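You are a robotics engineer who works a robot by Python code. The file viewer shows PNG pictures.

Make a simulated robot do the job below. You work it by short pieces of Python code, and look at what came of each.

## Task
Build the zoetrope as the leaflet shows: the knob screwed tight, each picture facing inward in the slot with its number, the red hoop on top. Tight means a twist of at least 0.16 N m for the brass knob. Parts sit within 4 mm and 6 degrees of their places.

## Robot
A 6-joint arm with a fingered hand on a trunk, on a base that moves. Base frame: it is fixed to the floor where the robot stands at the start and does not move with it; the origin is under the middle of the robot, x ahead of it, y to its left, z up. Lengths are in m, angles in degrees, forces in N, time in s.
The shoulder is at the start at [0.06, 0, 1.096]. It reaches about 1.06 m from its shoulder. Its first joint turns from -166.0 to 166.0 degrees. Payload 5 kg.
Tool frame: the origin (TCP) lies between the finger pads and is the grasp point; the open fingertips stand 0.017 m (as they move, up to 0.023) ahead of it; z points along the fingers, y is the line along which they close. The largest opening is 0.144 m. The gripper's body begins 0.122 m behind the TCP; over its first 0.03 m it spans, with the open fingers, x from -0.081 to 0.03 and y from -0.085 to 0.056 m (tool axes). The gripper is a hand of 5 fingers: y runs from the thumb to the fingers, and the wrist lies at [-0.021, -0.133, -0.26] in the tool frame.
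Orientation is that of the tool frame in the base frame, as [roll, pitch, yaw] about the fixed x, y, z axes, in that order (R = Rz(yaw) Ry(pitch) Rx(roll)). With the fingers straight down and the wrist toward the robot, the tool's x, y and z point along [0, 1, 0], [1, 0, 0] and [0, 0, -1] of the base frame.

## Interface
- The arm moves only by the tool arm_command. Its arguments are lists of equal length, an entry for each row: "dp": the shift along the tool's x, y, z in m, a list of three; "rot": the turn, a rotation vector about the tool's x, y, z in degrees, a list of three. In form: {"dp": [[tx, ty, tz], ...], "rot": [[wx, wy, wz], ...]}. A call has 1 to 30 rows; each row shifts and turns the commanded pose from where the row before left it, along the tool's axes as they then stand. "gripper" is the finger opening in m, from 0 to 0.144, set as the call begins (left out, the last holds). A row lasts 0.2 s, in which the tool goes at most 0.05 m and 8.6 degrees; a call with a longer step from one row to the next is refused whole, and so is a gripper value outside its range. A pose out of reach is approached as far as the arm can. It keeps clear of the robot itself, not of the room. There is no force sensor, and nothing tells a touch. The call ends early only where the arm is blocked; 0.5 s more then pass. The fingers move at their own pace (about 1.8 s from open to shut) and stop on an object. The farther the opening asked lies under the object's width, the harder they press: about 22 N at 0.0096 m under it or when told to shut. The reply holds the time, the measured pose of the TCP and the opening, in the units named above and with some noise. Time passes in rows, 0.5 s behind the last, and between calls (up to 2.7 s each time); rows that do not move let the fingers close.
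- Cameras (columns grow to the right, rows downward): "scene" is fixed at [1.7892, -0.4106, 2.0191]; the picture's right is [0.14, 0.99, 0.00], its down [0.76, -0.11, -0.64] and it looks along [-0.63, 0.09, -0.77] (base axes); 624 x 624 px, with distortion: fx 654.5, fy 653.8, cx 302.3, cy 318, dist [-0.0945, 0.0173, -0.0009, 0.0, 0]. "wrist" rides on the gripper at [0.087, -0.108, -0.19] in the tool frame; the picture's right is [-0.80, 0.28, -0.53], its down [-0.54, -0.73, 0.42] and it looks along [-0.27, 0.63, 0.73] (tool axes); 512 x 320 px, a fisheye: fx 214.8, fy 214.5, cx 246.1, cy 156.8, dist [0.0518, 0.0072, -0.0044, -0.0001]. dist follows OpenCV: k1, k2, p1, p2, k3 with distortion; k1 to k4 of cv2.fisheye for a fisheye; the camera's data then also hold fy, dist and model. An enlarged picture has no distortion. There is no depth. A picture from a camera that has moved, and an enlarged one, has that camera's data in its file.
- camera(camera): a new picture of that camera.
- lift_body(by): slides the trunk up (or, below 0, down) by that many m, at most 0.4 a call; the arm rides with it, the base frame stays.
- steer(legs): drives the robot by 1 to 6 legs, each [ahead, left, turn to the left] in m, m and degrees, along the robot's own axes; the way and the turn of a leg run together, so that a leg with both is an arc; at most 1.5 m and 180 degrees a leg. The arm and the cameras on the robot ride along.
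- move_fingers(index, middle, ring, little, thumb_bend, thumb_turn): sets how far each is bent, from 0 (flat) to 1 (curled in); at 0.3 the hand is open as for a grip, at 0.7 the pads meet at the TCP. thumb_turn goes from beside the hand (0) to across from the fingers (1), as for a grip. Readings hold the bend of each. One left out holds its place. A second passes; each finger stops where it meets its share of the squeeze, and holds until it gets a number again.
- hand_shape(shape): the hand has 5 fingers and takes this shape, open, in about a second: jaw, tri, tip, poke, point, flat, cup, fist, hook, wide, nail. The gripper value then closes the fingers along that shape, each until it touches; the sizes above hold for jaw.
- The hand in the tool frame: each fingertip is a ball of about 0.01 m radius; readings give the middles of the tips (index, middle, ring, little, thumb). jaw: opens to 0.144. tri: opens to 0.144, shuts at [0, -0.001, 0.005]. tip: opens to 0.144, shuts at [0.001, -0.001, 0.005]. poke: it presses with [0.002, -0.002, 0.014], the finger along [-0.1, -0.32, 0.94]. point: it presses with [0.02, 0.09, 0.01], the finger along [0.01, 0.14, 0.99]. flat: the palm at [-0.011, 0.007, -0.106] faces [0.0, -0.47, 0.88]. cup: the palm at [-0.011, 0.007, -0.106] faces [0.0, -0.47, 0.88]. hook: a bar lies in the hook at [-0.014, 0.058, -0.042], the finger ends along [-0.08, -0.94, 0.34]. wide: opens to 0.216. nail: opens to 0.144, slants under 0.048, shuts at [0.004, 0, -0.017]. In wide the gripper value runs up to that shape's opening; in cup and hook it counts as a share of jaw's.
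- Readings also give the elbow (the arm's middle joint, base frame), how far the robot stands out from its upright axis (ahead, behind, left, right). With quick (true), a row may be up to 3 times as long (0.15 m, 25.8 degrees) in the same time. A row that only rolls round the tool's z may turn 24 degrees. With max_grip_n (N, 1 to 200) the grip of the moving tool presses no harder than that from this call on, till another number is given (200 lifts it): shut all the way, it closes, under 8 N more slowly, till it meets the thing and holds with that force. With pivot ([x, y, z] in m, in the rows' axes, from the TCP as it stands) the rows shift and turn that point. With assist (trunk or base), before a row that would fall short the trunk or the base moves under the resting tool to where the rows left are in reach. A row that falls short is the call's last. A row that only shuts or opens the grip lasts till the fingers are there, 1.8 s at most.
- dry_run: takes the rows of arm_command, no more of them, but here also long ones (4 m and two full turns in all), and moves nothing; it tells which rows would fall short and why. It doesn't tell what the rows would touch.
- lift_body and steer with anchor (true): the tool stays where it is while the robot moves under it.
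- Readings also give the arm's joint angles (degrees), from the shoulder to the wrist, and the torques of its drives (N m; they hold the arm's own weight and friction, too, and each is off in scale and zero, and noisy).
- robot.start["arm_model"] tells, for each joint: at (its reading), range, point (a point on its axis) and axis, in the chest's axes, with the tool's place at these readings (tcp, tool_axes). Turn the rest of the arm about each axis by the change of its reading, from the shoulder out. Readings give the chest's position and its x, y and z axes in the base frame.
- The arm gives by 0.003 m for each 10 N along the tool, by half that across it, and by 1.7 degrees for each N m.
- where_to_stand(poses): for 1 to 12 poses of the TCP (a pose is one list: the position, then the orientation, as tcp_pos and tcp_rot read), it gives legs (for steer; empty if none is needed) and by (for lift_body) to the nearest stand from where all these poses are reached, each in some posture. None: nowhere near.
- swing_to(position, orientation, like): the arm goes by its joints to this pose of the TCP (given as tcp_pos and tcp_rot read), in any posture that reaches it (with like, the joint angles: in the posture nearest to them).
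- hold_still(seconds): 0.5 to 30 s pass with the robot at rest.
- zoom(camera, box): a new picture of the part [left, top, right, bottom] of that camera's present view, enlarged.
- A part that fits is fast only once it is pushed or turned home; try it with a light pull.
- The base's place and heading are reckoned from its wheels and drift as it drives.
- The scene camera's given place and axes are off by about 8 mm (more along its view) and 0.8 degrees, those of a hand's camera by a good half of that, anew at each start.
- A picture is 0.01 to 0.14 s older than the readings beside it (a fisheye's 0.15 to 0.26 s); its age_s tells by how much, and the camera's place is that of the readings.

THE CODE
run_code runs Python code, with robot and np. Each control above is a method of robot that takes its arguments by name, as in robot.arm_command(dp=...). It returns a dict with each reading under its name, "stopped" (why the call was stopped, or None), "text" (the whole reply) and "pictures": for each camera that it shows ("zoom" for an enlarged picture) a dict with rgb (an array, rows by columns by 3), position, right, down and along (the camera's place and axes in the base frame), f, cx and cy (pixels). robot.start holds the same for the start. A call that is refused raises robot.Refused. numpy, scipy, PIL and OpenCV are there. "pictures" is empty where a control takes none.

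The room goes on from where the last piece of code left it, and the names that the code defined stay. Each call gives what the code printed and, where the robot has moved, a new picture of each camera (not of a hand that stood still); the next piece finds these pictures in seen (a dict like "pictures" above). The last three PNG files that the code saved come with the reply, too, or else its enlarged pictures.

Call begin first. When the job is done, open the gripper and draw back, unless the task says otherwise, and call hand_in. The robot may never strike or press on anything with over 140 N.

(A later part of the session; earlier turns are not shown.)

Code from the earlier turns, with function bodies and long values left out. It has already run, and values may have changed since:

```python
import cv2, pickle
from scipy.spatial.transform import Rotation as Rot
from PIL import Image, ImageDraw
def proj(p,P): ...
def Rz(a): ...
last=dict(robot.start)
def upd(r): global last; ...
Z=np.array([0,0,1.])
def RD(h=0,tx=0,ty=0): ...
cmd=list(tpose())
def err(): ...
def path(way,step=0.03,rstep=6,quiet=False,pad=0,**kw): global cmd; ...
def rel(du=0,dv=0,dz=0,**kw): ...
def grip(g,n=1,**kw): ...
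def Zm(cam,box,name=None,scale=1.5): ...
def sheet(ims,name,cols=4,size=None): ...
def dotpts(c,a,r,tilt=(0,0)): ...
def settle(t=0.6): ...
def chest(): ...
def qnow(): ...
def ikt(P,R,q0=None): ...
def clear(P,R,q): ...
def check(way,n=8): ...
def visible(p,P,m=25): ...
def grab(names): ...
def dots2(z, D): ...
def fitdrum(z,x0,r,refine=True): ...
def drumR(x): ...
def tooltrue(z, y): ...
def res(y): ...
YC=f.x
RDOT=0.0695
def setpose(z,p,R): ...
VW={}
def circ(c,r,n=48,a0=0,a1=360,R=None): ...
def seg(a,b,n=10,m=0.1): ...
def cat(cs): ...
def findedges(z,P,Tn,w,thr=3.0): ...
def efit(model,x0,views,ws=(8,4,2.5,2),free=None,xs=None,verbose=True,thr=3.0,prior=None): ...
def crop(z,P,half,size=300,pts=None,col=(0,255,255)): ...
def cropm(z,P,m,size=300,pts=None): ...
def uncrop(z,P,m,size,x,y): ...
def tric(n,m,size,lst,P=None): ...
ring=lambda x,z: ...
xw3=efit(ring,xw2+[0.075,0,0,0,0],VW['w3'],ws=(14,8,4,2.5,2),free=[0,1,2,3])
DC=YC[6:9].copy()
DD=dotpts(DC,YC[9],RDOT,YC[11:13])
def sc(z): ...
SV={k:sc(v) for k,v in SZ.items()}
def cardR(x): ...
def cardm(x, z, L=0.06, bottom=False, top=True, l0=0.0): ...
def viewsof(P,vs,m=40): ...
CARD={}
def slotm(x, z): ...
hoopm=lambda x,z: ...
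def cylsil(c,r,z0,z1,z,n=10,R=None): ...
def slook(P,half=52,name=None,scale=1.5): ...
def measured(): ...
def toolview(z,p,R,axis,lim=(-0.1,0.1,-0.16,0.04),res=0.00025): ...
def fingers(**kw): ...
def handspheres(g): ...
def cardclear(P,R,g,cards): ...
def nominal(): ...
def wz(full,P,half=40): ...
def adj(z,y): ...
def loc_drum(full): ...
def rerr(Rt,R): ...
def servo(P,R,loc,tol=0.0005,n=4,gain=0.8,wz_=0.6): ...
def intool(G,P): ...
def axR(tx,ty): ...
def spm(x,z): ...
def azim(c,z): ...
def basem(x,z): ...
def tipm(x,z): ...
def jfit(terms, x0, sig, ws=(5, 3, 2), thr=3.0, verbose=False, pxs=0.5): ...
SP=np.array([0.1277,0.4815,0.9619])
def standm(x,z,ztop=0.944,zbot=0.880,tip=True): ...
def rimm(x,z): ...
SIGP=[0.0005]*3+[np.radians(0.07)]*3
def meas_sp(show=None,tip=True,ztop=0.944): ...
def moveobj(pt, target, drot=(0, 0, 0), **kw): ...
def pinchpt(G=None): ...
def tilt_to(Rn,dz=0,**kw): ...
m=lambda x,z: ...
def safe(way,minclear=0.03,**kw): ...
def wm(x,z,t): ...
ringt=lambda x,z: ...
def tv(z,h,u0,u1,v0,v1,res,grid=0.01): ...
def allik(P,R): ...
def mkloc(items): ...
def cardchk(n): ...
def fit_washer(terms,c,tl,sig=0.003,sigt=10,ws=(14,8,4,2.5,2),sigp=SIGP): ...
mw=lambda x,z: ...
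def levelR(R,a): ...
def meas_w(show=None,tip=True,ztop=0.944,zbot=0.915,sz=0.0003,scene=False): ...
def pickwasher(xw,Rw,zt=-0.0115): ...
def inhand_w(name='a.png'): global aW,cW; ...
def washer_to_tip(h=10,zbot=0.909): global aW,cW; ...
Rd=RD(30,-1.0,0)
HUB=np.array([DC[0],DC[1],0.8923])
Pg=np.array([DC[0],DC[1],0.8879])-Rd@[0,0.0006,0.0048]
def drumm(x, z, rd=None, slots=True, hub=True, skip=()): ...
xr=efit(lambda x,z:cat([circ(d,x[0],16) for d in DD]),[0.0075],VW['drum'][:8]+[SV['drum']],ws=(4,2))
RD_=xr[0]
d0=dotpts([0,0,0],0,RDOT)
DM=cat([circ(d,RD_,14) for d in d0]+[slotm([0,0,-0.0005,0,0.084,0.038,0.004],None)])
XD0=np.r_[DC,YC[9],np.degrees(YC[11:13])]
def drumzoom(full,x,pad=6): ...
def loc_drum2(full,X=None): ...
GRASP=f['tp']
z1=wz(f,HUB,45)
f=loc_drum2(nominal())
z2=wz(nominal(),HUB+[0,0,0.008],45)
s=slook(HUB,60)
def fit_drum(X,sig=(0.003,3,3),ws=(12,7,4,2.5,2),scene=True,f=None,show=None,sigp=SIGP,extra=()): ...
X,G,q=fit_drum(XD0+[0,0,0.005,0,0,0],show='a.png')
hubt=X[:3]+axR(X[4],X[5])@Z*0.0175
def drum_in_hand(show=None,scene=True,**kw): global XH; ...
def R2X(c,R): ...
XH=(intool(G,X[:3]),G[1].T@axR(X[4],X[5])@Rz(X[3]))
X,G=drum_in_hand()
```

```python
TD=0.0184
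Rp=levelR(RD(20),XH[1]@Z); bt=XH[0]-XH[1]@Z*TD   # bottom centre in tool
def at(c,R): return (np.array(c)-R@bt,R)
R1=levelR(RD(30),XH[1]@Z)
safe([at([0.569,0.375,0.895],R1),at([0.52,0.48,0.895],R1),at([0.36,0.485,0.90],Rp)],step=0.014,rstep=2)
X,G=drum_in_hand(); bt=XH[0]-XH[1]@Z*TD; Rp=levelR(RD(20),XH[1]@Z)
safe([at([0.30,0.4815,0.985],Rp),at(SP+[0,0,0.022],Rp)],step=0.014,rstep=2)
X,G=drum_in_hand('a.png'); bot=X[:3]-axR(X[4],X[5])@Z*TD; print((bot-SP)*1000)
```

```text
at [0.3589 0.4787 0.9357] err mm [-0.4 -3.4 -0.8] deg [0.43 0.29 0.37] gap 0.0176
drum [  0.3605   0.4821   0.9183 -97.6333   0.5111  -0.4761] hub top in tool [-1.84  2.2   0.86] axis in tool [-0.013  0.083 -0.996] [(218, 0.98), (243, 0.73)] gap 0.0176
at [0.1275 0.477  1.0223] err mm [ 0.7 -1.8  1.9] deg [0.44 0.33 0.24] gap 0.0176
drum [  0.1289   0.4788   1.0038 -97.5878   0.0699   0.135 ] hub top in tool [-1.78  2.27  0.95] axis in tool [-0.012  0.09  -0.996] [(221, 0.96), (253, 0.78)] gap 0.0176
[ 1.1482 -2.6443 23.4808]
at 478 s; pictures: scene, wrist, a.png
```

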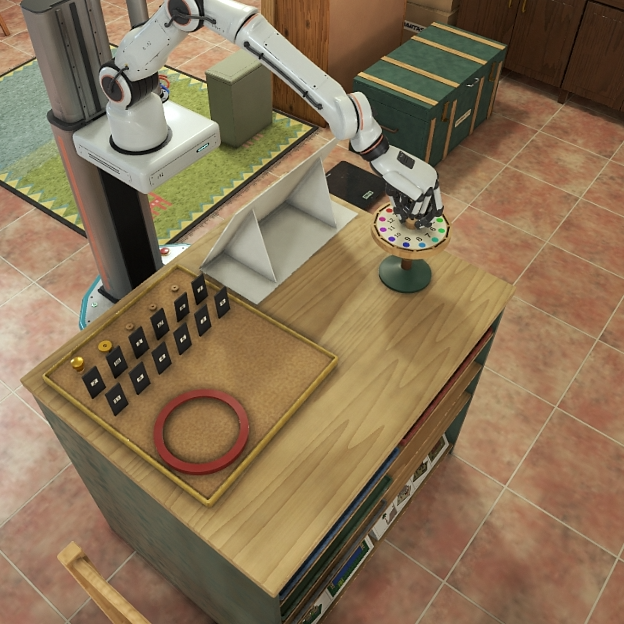

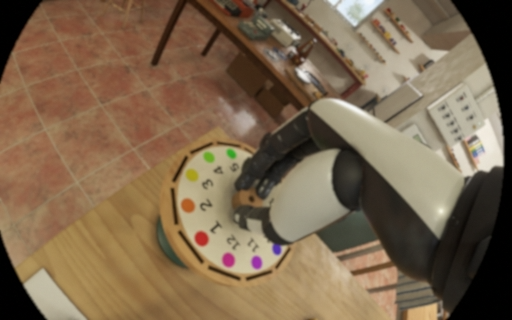

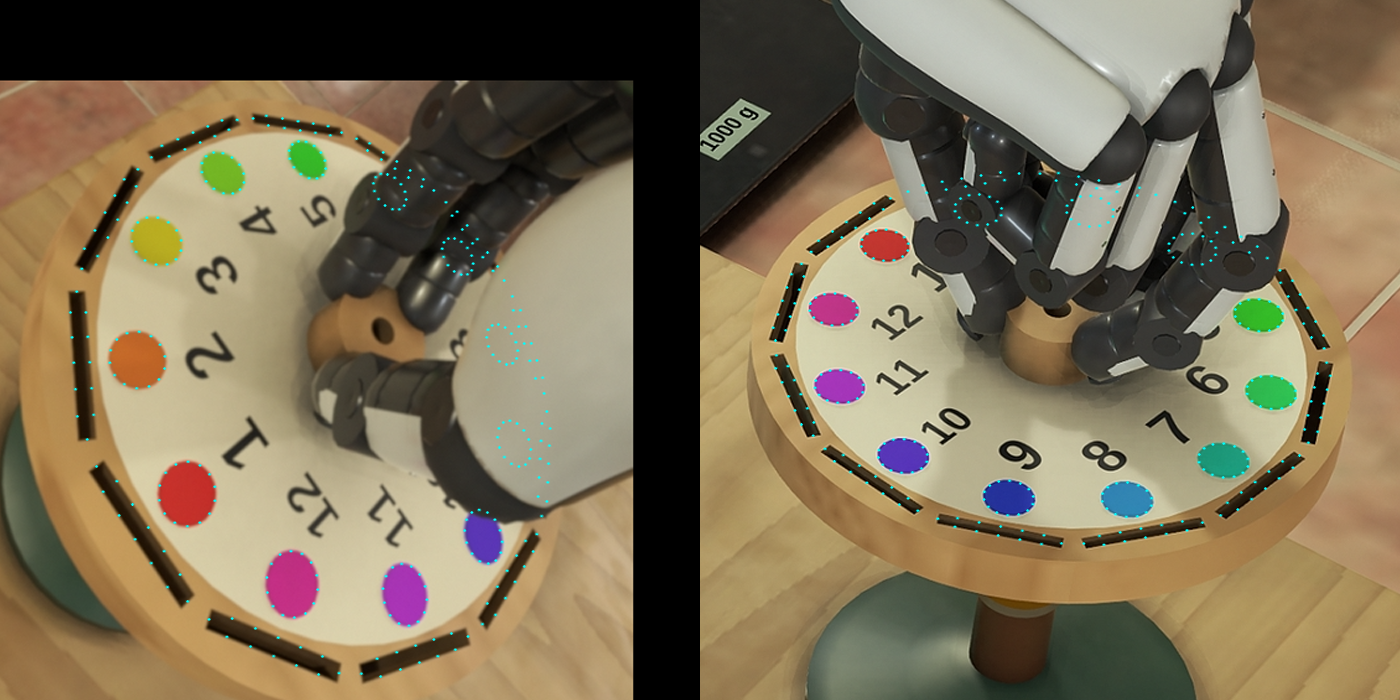

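```python
def dbot(show=None):
    X,G=drum_in_hand(show); bot=X[:3]-axR(X[4],X[5])@Z*TD; print('   bottom-SP',((bot-SP)*1000).round(2)); return X,bot
moveobj(bot,SP+[0,0,0.005],(-X[4],-X[5],0),step=0.005,quiet=True)
for i in range(3):
    X,bot=dbot()
    if np.linalg.norm((bot-SP)[:2])<0.0007: break
    moveobj(bot,SP+[0,0,0.003],quiet=True)
if np.linalg.norm((bot-SP)[:2])<0.001:
    moveobj(bot,np.r_[(bot[:2]+SP[:2])/2,SP[2]-0.005],step=0.002,quiet=True); X,bot=dbot()
    if abs(bot[2]-SP[2]+0.005)<0.002 and np.hypot(X[4],X[5])<1:
        moveobj(bot,SP+[0,0,-0.011],(-X[4],-X[5],0),step=0.002,quiet=True); X,bot=dbot()
```

```text
drum [  0.1268   0.479    0.9845 -97.5612   0.0196   0.2237] hub top in tool [-1.8   2.33  0.99] axis in tool [-0.012  0.09  -0.996] [(221, 0.96), (258, 0.86)] gap 0.0176
   bottom-SP [-0.94 -2.5   4.21]
drum [  0.1279   0.4827   0.9835 -97.5348   0.0061   0.1845] hub top in tool [-1.79  2.32  0.98] axis in tool [-0.012  0.091 -0.996] [(222, 0.96), (260, 0.86)] gap 0.0176
   bottom-SP [0.13 1.22 3.16]
drum [  0.1278   0.4813   0.9833 -97.5274  -0.0058   0.1774] hub top in tool [-1.81  2.34  1.03] axis in tool [-0.011  0.09  -0.996] [(222, 0.96), (257, 0.86)] gap 0.0176
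   bottom-SP [ 0.03 -0.21  2.97]
drum [  0.128    0.482    0.9747 -97.5318  -0.0547   0.206 ] hub top in tool [-1.78  2.31  0.99] axis in tool [-0.012  0.09  -0.996] [(220, 0.98), (256, 0.83)] gap 0.0176
   bottom-SP [ 0.21  0.51 -5.65]
drum [  0.1281   0.4823   0.9707 -97.5294   0.1383  -0.1989] hub top in tool [-1.75  2.29  0.99] axis in tool [-0.013  0.091 -0.996] [(222, 0.97), (257, 0.82)] gap 0.0176
   bottom-SP [ 0.49  0.8  -9.56]
at 485 s; pictures: scene, wrist, 979_zoom.png, 983_zoom.png, 984_zoom.png
```

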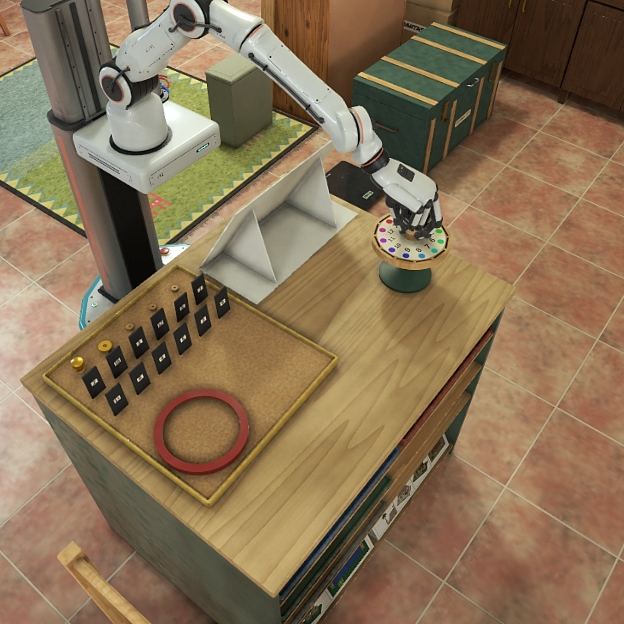

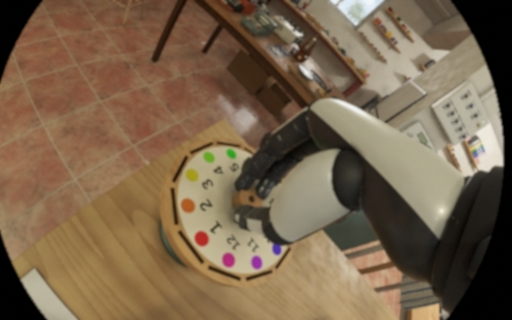

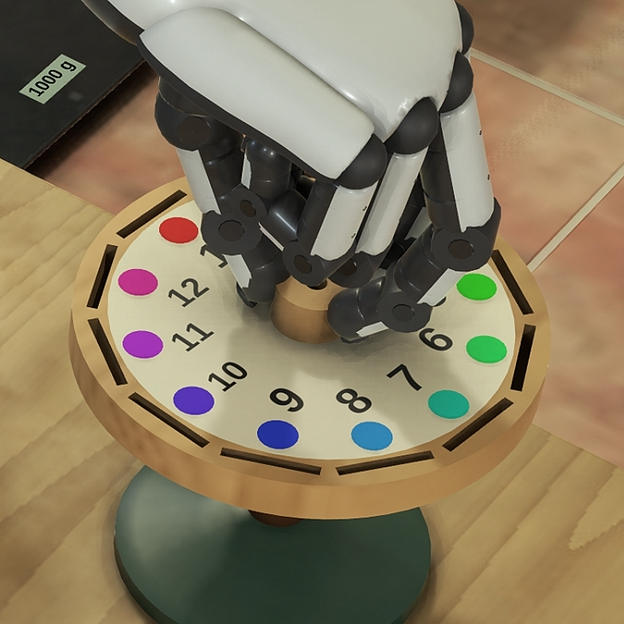

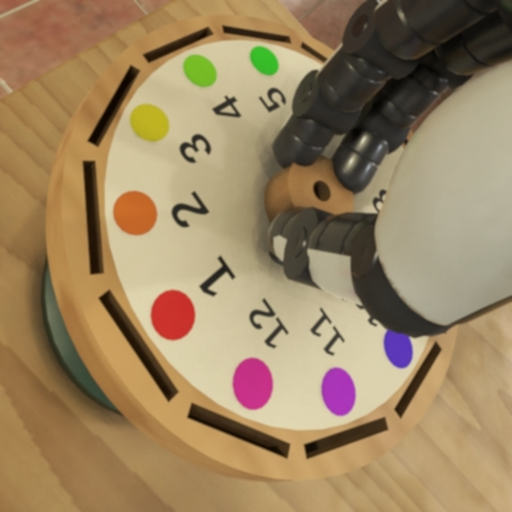

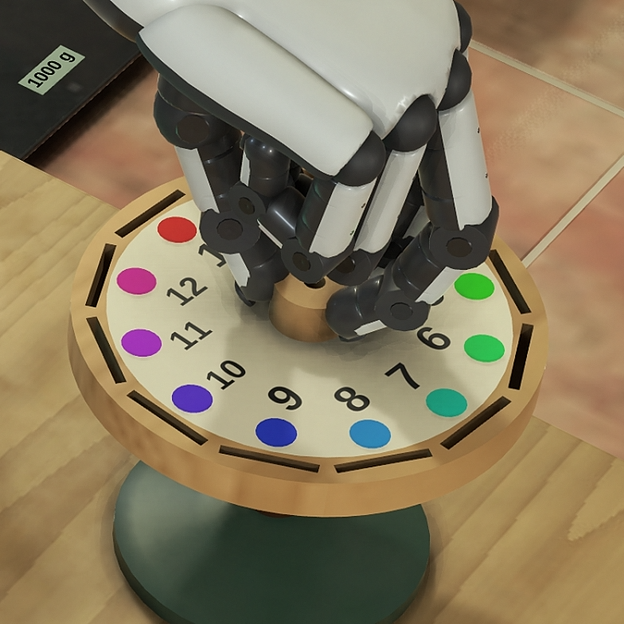

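```python
for zt in (-0.013,-0.019,-0.028,-0.040,-0.0525):
    moveobj(bot,np.r_[bot[:2]*0.4+SP[:2]*0.6,SP[2]+zt],step=0.002,quiet=True); X,bot=dbot()
    if abs(bot[2]-SP[2]-zt)>0.0025 or np.hypot(X[4],X[5])>1.5: print('hm');break
```

```text
drum [  0.1279   0.4817   0.9665 -97.2995   0.1752  -0.582 ] hub top in tool [-1.75  2.36  1.04] axis in tool [-0.007  0.093 -0.996] [(221, 0.96), (261, 0.81)] gap 0.0176
   bottom-SP [  0.43   0.23 -13.75]
drum [  0.128    0.4819   0.9616 -97.392    0.0414  -0.2808] hub top in tool [-1.81  2.36  1.03] axis in tool [-0.013  0.093 -0.996] [(220, 0.98), (259, 0.79)] gap 0.0176
   bottom-SP [  0.41   0.38 -18.7 ]
drum [  0.1276   0.4813   0.9513 -96.616    0.1152  -1.0118] hub top in tool [-1.95  2.52  1.15] axis in tool [-0.003  0.097 -0.995] [(218, 0.97), (257, 0.77)] gap 0.0176
   bottom-SP [  0.27  -0.15 -28.98]
drum [  0.1276   0.4811   0.9415 -96.0709  -0.1984  -0.8657] hub top in tool [-2.24  2.58  1.25] axis in tool [-0.005  0.1   -0.995] [(220, 0.98), (255, 0.82)] gap 0.0179
   bottom-SP [  0.18  -0.46 -38.85]
drum [  0.1277   0.4816   0.9278 -95.2918  -0.4333  -0.2121] hub top in tool [-2.63  2.32  1.16] axis in tool [-0.018  0.098 -0.995] [(220, 0.97), (255, 0.84)] gap 0.0179
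   bottom-SP [  0.09  -0.04 -52.52]
at 494 s; pictures: scene, wrist, 1005_zoom.png, 1009_zoom.png, 1010_zoom.png
```

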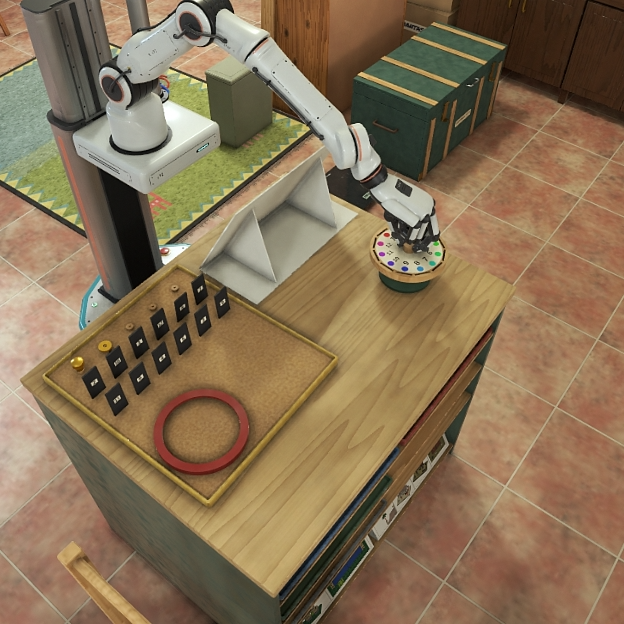

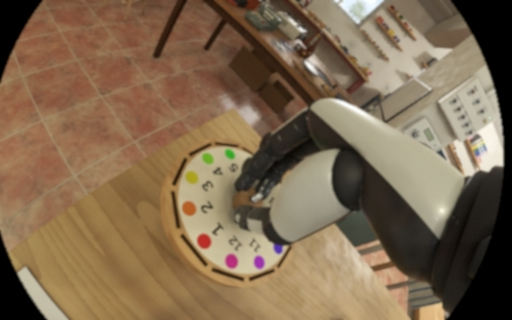

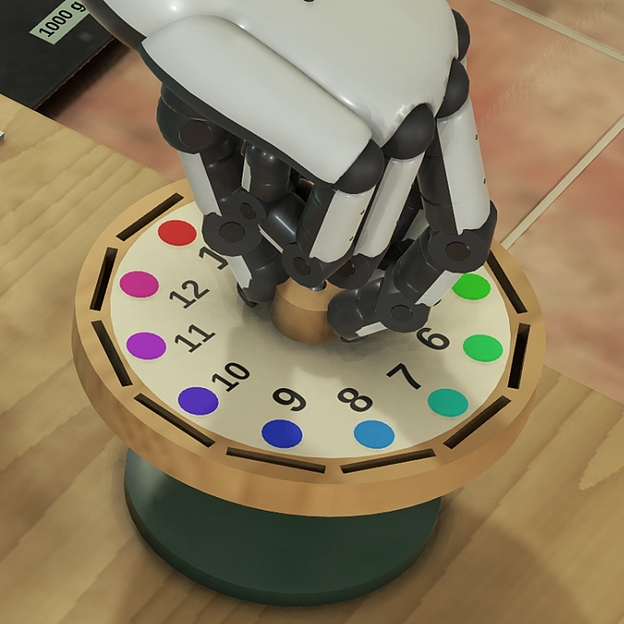

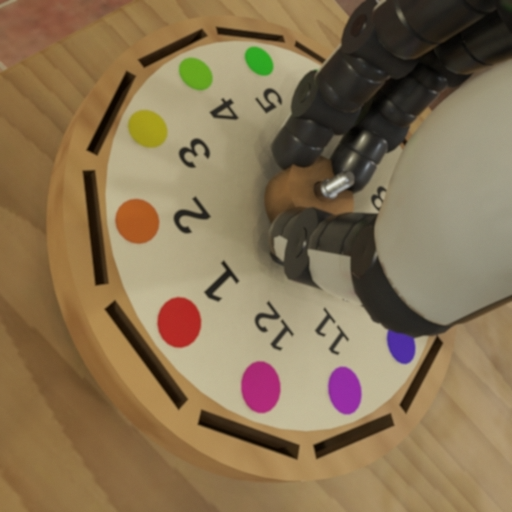

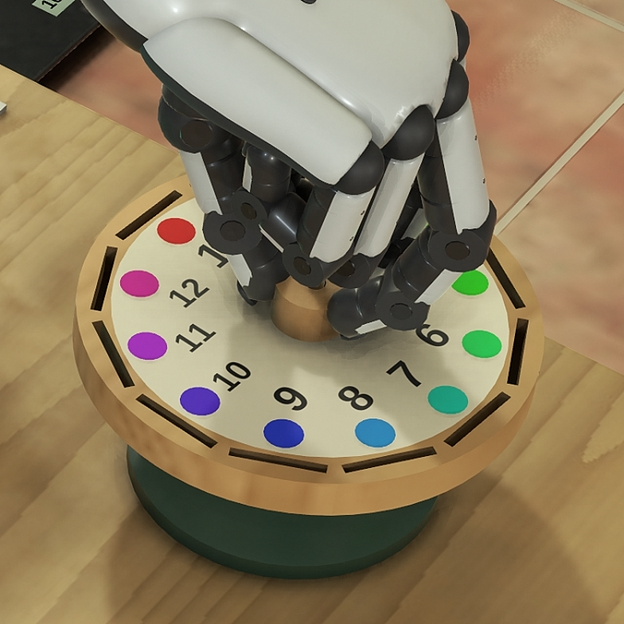

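```python
rel(dz=-0.0008,quiet=True); grip(0.055,6); rel(dz=0.07,step=0.01); settle()
X,G,q=fit_drum(X,show='a.png'); print(X,q); XD=X.copy()
settle(2); X,G,q=fit_drum(X); print(X,q)
s=slook(SP-[0,0,0.015],26); Image.fromarray(cropm(s,SP-[0,0,0.015],0.03,700)).save('b.png')
```

```text
gap 0.0552 tips [0.0135, 0.0372, 0.0047] [-0.0117, 0.0378, 0.0048] [0.0006, -0.0377, 0.0041] err [-0.5 -4.4  2.6]
at [0.126  0.4788 1.015 ] err mm [ 1.2 -3.   1.2] deg [0.5  0.26 0.04] gap 0.0557
[  0.1279   0.4821   0.9273 -94.9791  -0.1105  -0.0978] [(285, 1.0), (308, 0.91)]
[  0.1279   0.4821   0.9273 -94.9873  -0.1173  -0.0975] [(287, 0.99), (308, 0.91)]
at 501 s; pictures: scene, wrist, a.png, b.png
```

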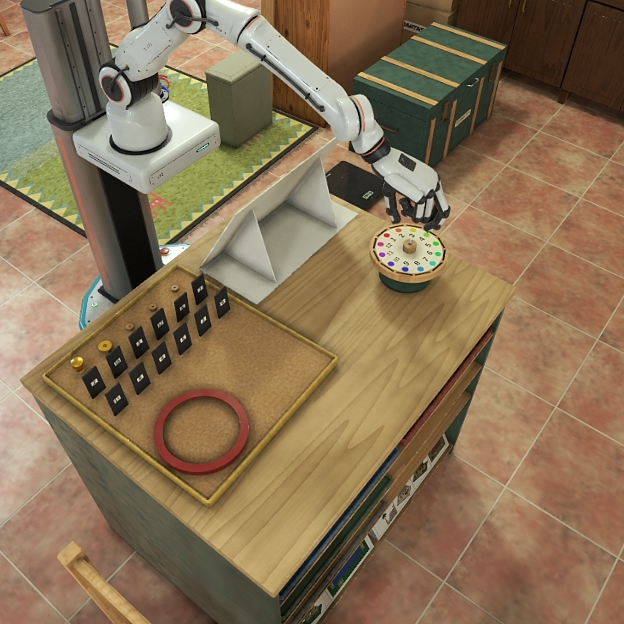

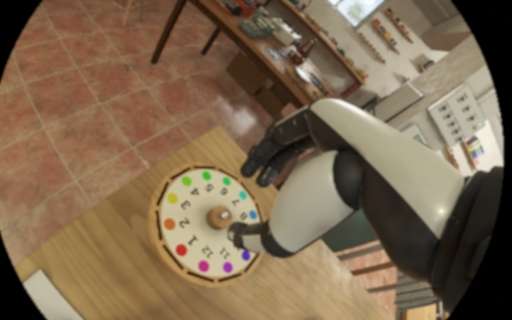

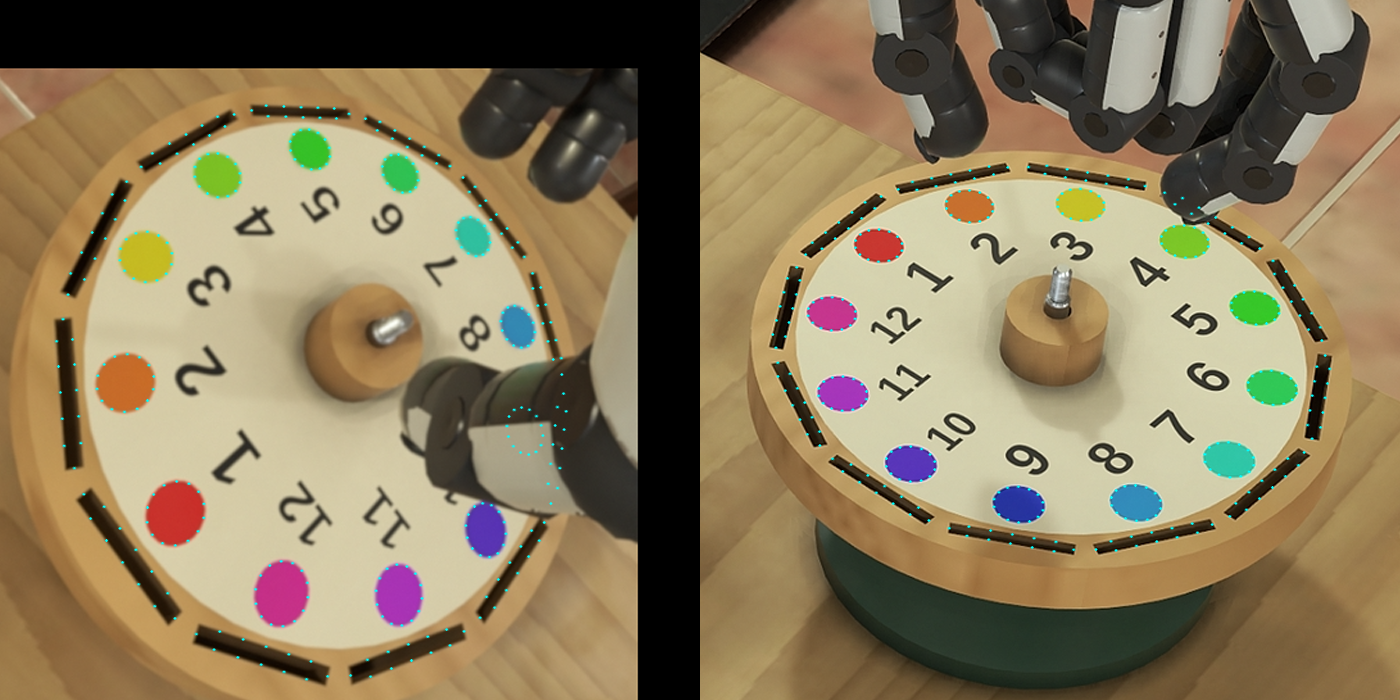

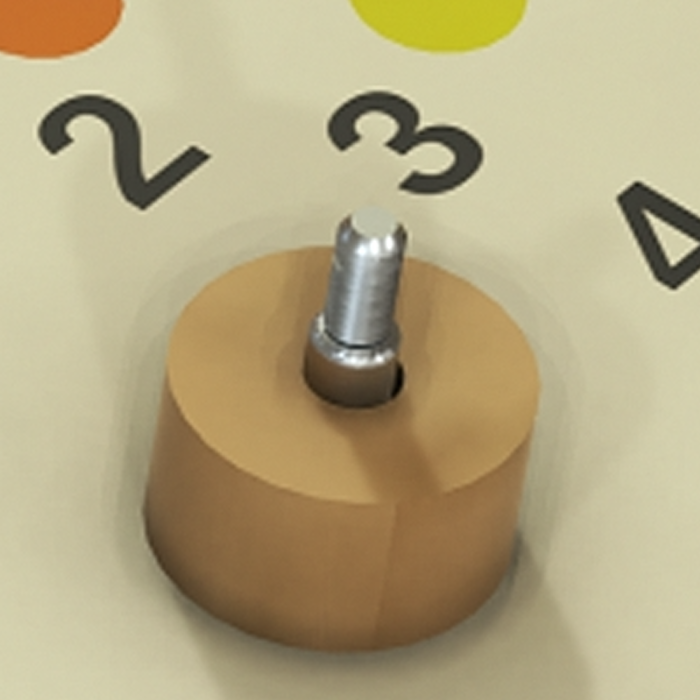

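```python
KP=np.array([0.8337,0.0976,0.875])
s=slook(KP,20)
def axpts(c,zs): return [[c[0],c[1],z] for z in zs]
def sideview(z,c,lim=(-0.025,0.025,-0.025,0.03),res=0.0001):
    # resample on the vertical plane through c facing the camera
    o=z['position']-c; e=np.array([-o[1],o[0],0]); e/=np.linalg.norm(e)
    a=np.arange(lim[0],lim[1],res); b=np.arange(lim[3],lim[2],-res); Bb,A=np.meshgrid(b,a,indexing='ij')
    uv=proj(z,c+A.reshape(-1,1)*e+Bb.reshape(-1,1)*Z).astype(np.float32).reshape(A.shape+(2,))
    im=Image.fromarray(cv2.remap(z['rgb'],uv[...,0],uv[...,1],cv2.INTER_CUBIC)); d=ImageDraw.Draw(im)
    for v in np.arange(np.ceil((c[2]+lim[2])/0.005)*0.005,c[2]+lim[3],0.005): r=(c[2]+lim[3]-v)/res; d.line([0,r,12,r],fill=(0,255,255)); d.text((14,r-5),'%.3f'%v,fill=(255,255,0))
    for v in np.arange(lim[0],lim[1],0.005): r=(v-lim[0])/res; d.line([r,0,r,12],fill=(0,255,255)); d.text((r+2,2),'%.0f'%(v*1000),fill=(255,255,0))
    print('elev',round(np.degrees(np.arctan2(o[2],np.hypot(o[0],o[1]))),1),'az',round(np.degrees(np.arctan2(o[1],o[0]))))
    return im
rel(dz=0.05,quiet=True); upd(robot.hand_shape(shape='nail'))
safe([([0.40,0.48,1.08],RD(0)),([0.62,0.40,1.06],RD(-10)),([0.70,0.08,1.0],RD(-53))],quiet=True,gripper=0.042)
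KV=[]
for P_,R_ in [([0.70,0.07,0.96],RD(-53,20,0)),([0.78,0.0,0.93],RD(-15,15,-15))]:
    c=check([(P_,R_)]); print(c)
    if c['ikerr']<1e-3 and c['clear']>0.03:
        path([(P_,R_)],quiet=True); settle(); f=loc_drum(nominal()); KV.append(wz(f,KP,30))
sheet([sideview(z,KP,(-0.025,0.025,-0.03,0.04)) for z in [s]+KV],'a.png',3)
```

```text
{'clear': np.float64(0.163), 'ikerr': np.float64(0.0), 'j5': 17, 'q': array([ 51.,  24., 104., -11.,  41.,  -8.])}
few dots 0
{'clear': np.float64(0.179), 'ikerr': np.float64(0.0), 'j5': 26, 'q': array([ 61.,  26., 108.,  13.,  26., -75.])}
few dots 0
elev 49.9 az 70
elev 53.3 az 176
elev 44.0 az -147
at 515 s; pictures: scene, wrist, a.png
```

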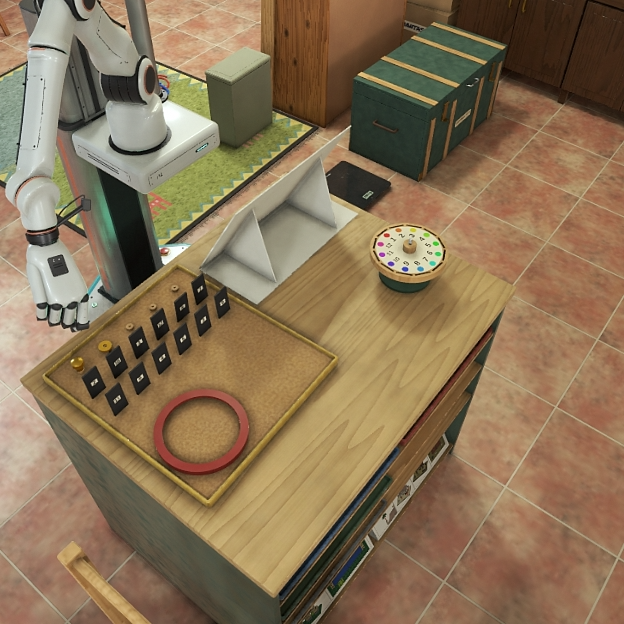

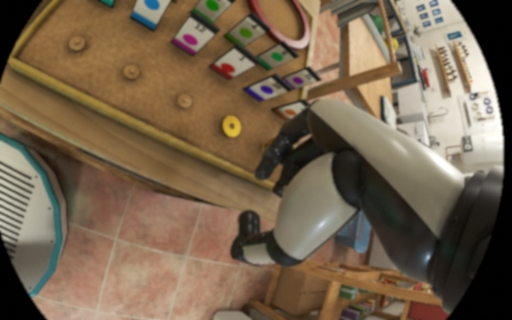

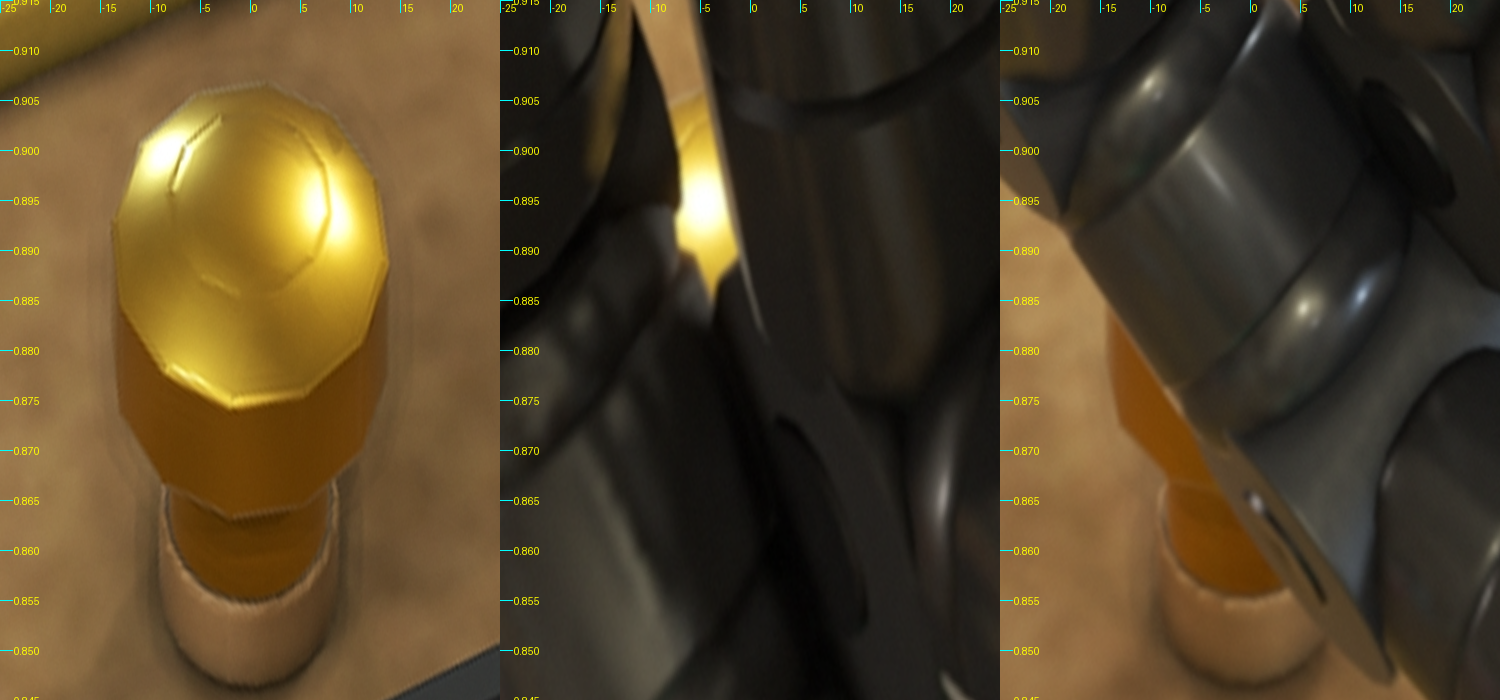

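```python
loc_drum_tray=loc_drum; loc_drum=lambda f:f
Rw=RD(-51,-1.5,2)
safe([([0.76,0.06,1.0],Rw)],quiet=True)
cW,aW=pickwasher(xw3,Rw); print(cW,aW)
```

```text
servo e [2.16 3.57 3.16] [0.33 0.47 0.17]
  servo e [-1.02  1.6   0.6 ] [0.32 0.35 0.12]
[[0.0029, 0.0316, -0.0161], [-0.0132, -0.0051, -0.0669], [-0.0358, -0.0099, -0.0777], [-0.0509, -0.0125, -0.0887], [0.0032, -0.0318, -0.0184]]
at [0.765  0.0943 0.8531] err mm [ 1.7 -2.  -6.5] deg [0.32 0.39 0.25] gap 0.0415
  servo e [-2.76 -0.32  1.36] [0.34 0.25 0.15]
  servo e [ 0.12 -0.56  1.26] [0.32 0.34 0.1 ]
  servo e [ 0.02 -0.33  0.15] [0.4  0.31 0.08]
gap 0.0209 tips [0.0043, 0.0191, -0.016] [-0.0112, -0.0035, -0.0796] [0.0033, -0.0241, -0.0182] err [ 0.1 -1.7 -4.2]
at [0.7622 0.0958 0.8696] err mm [ 1.1  0.2 -6.1] deg [0.39 0.32 0.05] gap 0.0195
0.0195 [[0.0038, 0.0178, -0.0167], [-0.0112, -0.0035, -0.0796], [-0.0365, -0.0078, -0.0907], [-0.0526, -0.0075, -0.099], [0.0033, -0.0241, -0.0182]]
[ 0.0031 -0.0022 -0.0111] [ 0.0433  0.0264 -0.9987]
at 530 s; pictures: scene, wrist, a.png
```

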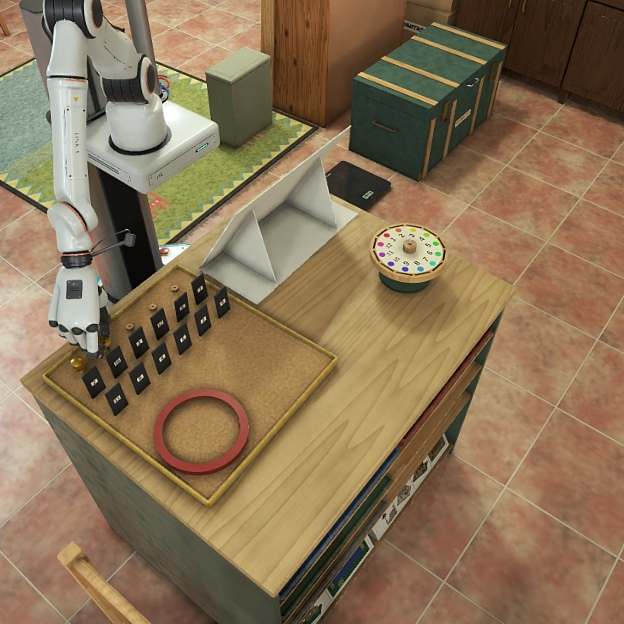

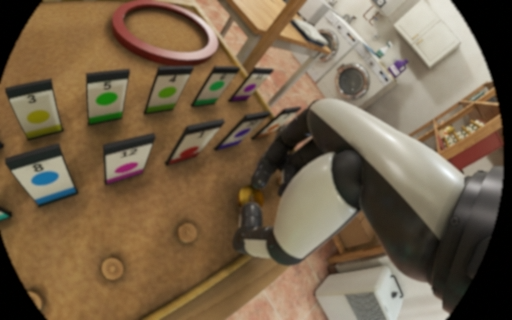

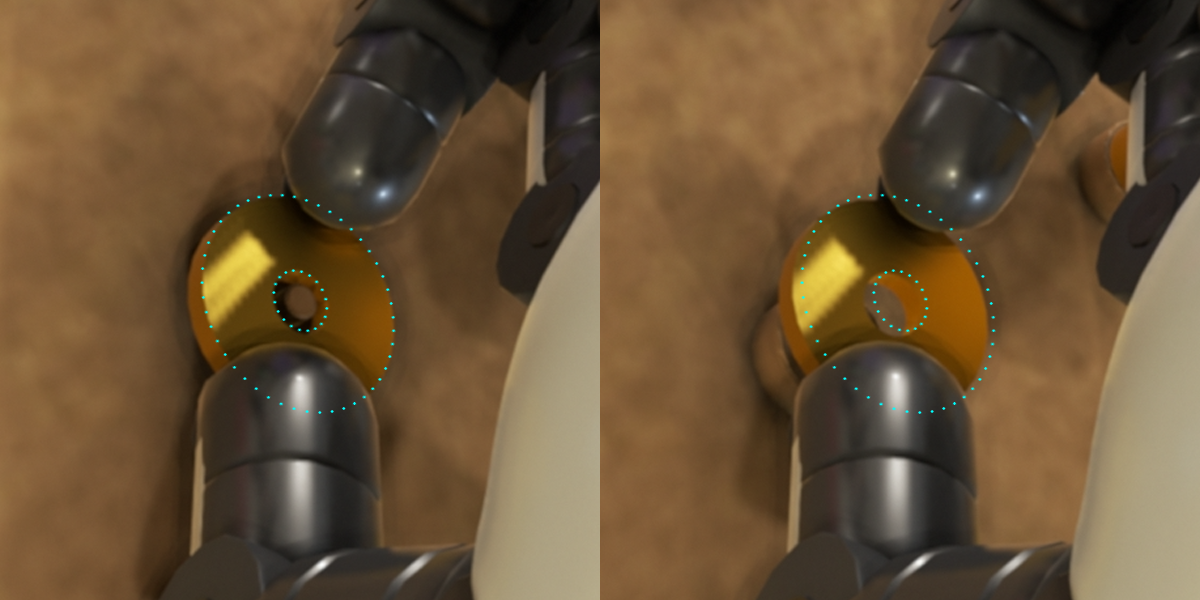

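```python
def sync(a=0.8,b=0.6):
    e,er=err(); cmd[0]=cmd[0]+a*e; cmd[1]=Rot.from_rotvec(np.radians(er*b)).as_matrix()@cmd[1]
def safe(way,minclear=0.03,**kw):
    c=check(way)
    if c['clear']<minclear or c['ikerr']>1e-3: print(c); raise RuntimeError('unsafe')
    r=path(way,**kw); sync(); return r
rel(dz=0.06,step=0.008,quiet=True); sync(1,1); rel(dz=0.07,step=0.012,quiet=True)
safe([([0.68,0.25,1.03],RD(-90))],step=0.015,rstep=4); inhand_w('b.png')
def meas_w(show=None,tip=True,sz=0.0003,**kw):
    global XD
    settle(0.5); f=nominal(); p,R=f['tp']; c=p+R@cW
    z=wz(f,c-[0,0,0.015],42); zb=drumzoom(f,XD)
    def pose_(x):
        pp=p+x[:3]; RR=Rot.from_rotvec(x[3:6]).as_matrix()@R; cc=pp+RR@x[6:9]; aa=RR@axR(x[9],x[10])@aW
        ax=np.cross(Z,aa); ang=np.degrees(ax/(np.linalg.norm(ax)+1e-12)*np.arcsin(np.linalg.norm(ax)))
        return np.r_[cc,ang[:2]]
    m=lambda x,z:wm(pose_(x),z,0.004)
    terms=[(z,m),(zb,lambda x,z:drumm(XD,z))]
    x,q=jfit(terms,np.r_[np.zeros(6),cW,0,0],SIGP+[0.002,0.002,sz]+[5,5],ws=(8,4,2.5,2))
    w=pose_(x); za=adj(z,x[:6])
    print('washer-SP',((w[:3]-SP)*1000).round(2),'tilt',w[3:].round(1),'in tool',(x[6:9]*1000).round(2),x[9:].round(1),q,'gap',last['finger_gap'])
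    if show: Image.fromarray(cropm(za,w[:3],0.04,600,np.r_[m(x,za)[0],circ(SP,0.002,10)[0]])).save(show)
    return w,x
w,x=washer_to_tip()
```

```text
at [0.6787 0.2492 1.031 ] err mm [-1.3 -0.8  1. ] deg [-0.1 -0.3  0.2] gap 0.0193
[ 0.004  -0.0035 -0.0108] [ 0.0813  0.0248 -0.9965] [(67, 0.73), (70, 0.74)] 0.0193
at [0.1336 0.4854 0.9801] err mm [3.6 0.  3.5] deg [0.33 0.3  0.11] gap 0.0193
washer-SP [ 3.44  0.28 28.03] tilt [-0.2 -0.4] in tool [ 3.71 -3.07 -9.87] [ 0.5 -0.5] [(68, 0.71), (272, 0.95)] gap 0.0193
washer-SP [-0.07 -1.48  7.14] tilt [-0.3 -0.8] in tool [ 3.74 -3.03 -9.85] [ 0.4 -0.5] [(68, 0.69), (234, 0.98)] gap 0.0193
washer-SP [-0.2  -0.88  6.88] tilt [-0.  -0.4] in tool [ 3.79 -3.12 -9.95] [ 0.1 -0.2] [(65, 0.75), (237, 0.97)] gap 0.0193
washer-SP [ 0.15  1.28 -3.64] tilt [-0.2 -0.7] in tool [ 3.75 -3.02 -9.79] [ 0.3 -0.4] [(65, 0.77), (228, 0.96)] gap 0.0193
at 555 s; pictures: scene, wrist, b.png, a.png
```

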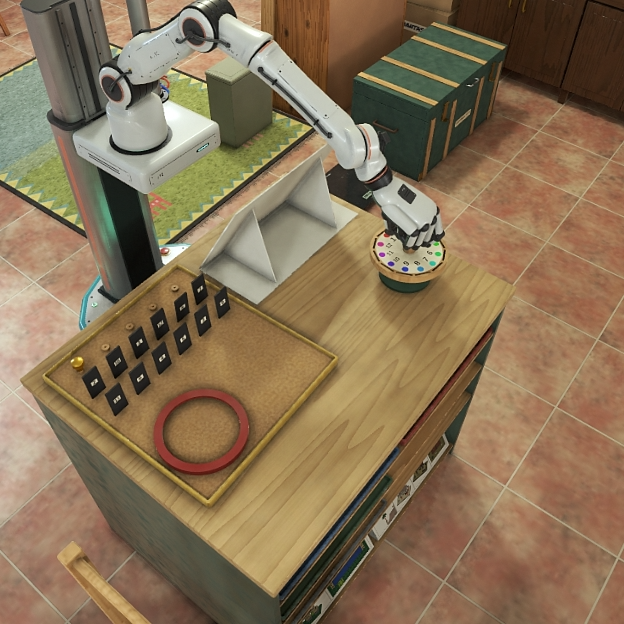

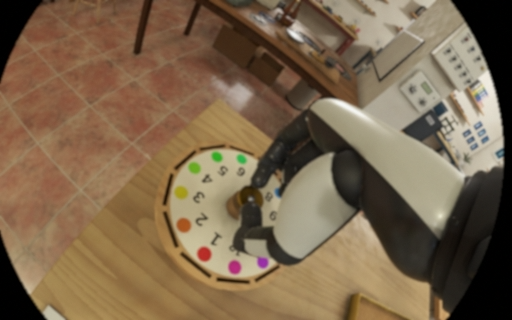

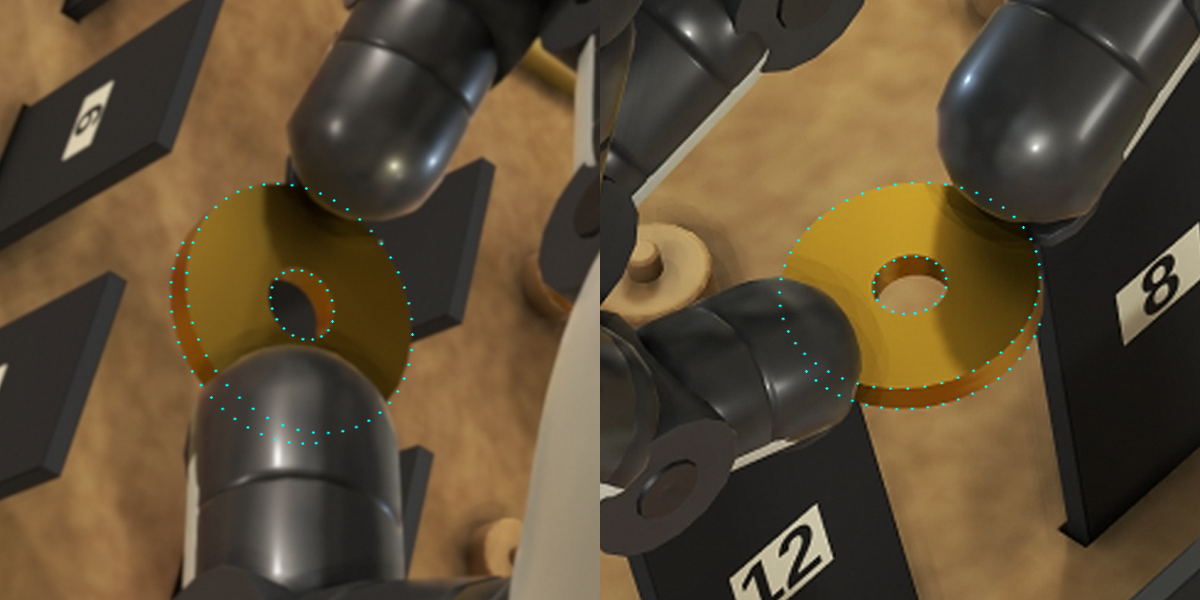

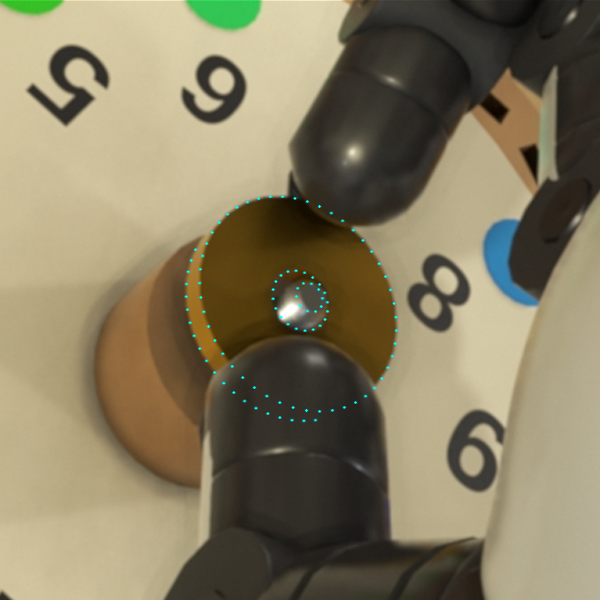

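```python
moveobj(w[:3],SP+[0,0,-0.006],quiet=True); w,x=meas_w()
moveobj(w[:3],np.r_[w[:2]*0.4+SP[:2]*0.6,SP[2]-0.0112],step=0.0015,quiet=True); w,x=meas_w('a.png')
if w[2]<SP[2]-0.0095:
    grip(0.046,6); rel(dz=0.07,step=0.008); settle()
    s=slook(SP-[0,0,0.015],26); Image.fromarray(cropm(s,SP-[0,0,0.015],0.03,700)).save('b.png')
    efit(lambda x,z:wm(x,z,0.004),[SP[0],SP[1],0.9488,0,0],[s],free=[2],ws=(4,2))
```

```text
washer-SP [-0.09 -0.11 -5.65] tilt [-0.  -0.4] in tool [  3.78  -3.17 -10.  ] [ 0.1 -0.2] [(60, 0.75), (227, 0.96)] gap 0.0193
washer-SP [ -0.08   0.23 -11.44] tilt [ 0.5 -5. ] in tool [ 3.79 -3.12 -9.77] [ 0.4 -4.8] [(59, 0.81), (225, 0.95)] gap 0.0193
gap 0.0431 tips [0.0018, 0.0332, -0.0162] [-0.0122, -0.0062, -0.0668] [0.0018, -0.0345, -0.0174] err [ 0.6  0.3 -0.6]
at [0.1291 0.4871 1.0108] err mm [-0.4  1.3 -0.2] deg [ 0.05 -0.1   0.04] gap 0.0431
fit [0.1277 0.4815 0.9484 0.     0.    ] med|r| 1.01 inl 0.37 n 81
at 563 s; pictures: scene, wrist, a.png, b.png
```

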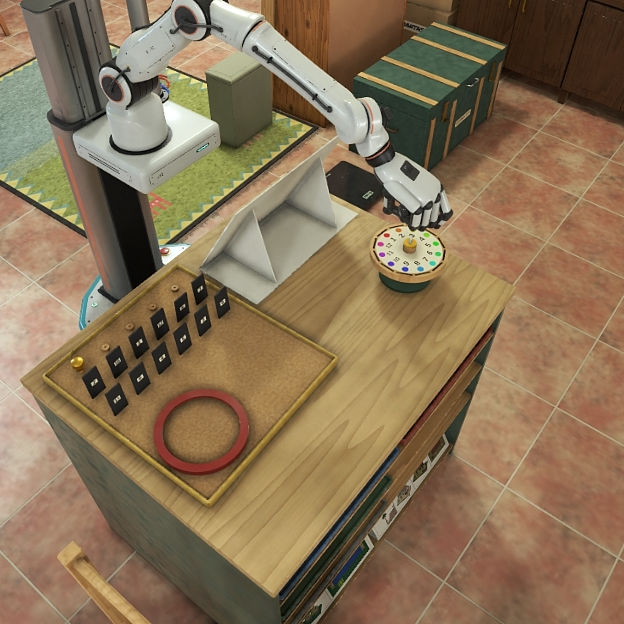

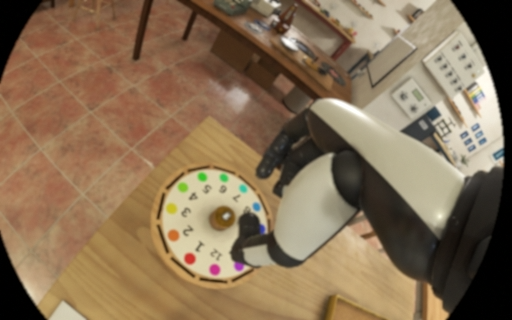

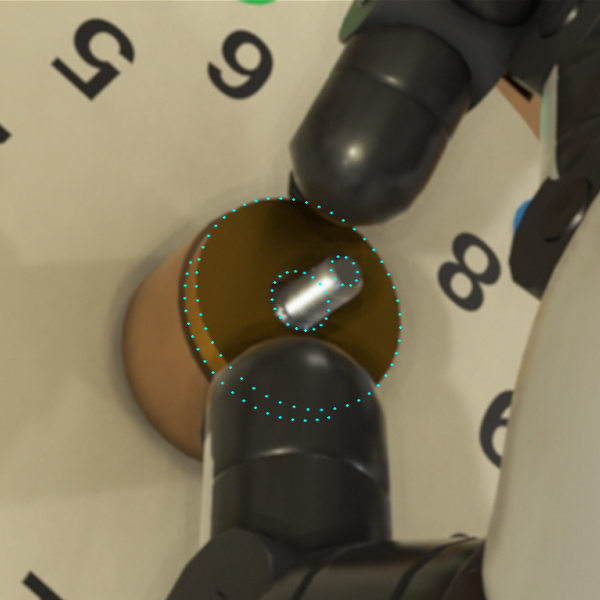

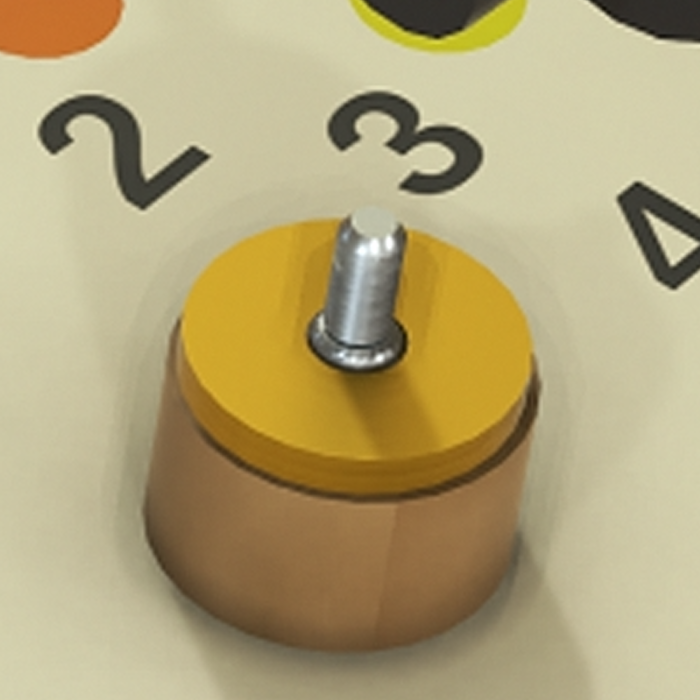

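```python
def knobm(x,z,top=True):
    # x: bottom centre(3), tilt(2)
    R=axR(x[3],x[4]); c=np.array(x[:3]); a=R@Z; o=R.T@(z['position']-c); az=np.degrees(np.arctan2(o[1],o[0]))
    E=[circ(c,0.008,16,az-85,az+85,R),cylsil(c,0.008,0.0,0.003,z,3,R),circ(c+a*0.015,0.0137,20,az-85,az+85,R),cylsil(c,0.0137,0.015,0.0255,z,6,R),circ(c+a*0.0255,0.0137,36,R=R)]
    return cat(E)
rel(dz=0.06,quiet=True); upd(robot.hand_shape(shape='tri'))
Rk=RD(-55,-1.0,0); KB=np.array([0.8336,0.0976,0.8646])
Pg=KB+[0,0,0.0195]-Rk@[0,0.0012,0.0048]
safe([([0.40,0.48,1.08],RD(0)),([0.62,0.40,1.06],RD(-10)),([0.80,0.12,1.03],Rk),(Pg+[0,0,0.07],Rk)],quiet=True,gripper=0.044); settle()
f=nominal(); z=wz(f,KB+[0,0,0.015],36); s=slook(KB,26); w3peg=lambda x,z:circ([0.7587,0.0945,0.8646],0.009,24)
x,q=jfit([(z,lambda x,z:knobm(x[6:],z)),(s,lambda x,z:knobm(x[6:],z))],np.r_[np.zeros(6),KB,0,0],SIGP+[0.001,0.001,0.0002,0.5,0.5],ws=(6,3,2)); print(x,q)
XK=x[6:]; za=adj(z,x[:6]); sheet([cropm(v,KB+[0,0,0.015],0.03,600,knobm(XK,v)[0]) for v in (za,s)],'a.png',2)
print(cardclear(Pg,Rk,0.044,CARD),check([(Pg,Rk)]))
```

```text
[ 0.0002 -0.0007  0.0002 -0.0001 -0.0006 -0.      0.8335  0.0977  0.8646  0.8712  0.3165] [(72, 0.56), (86, 0.59)]
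(np.float64(0.0253), 2, 0) {'clear': np.float64(0.219), 'ikerr': np.float64(0.0), 'j5': 5, 'q': array([ 57.,  37., 101.,  15.,   5., -20.])}
at 574 s; pictures: scene, wrist, a.png
```

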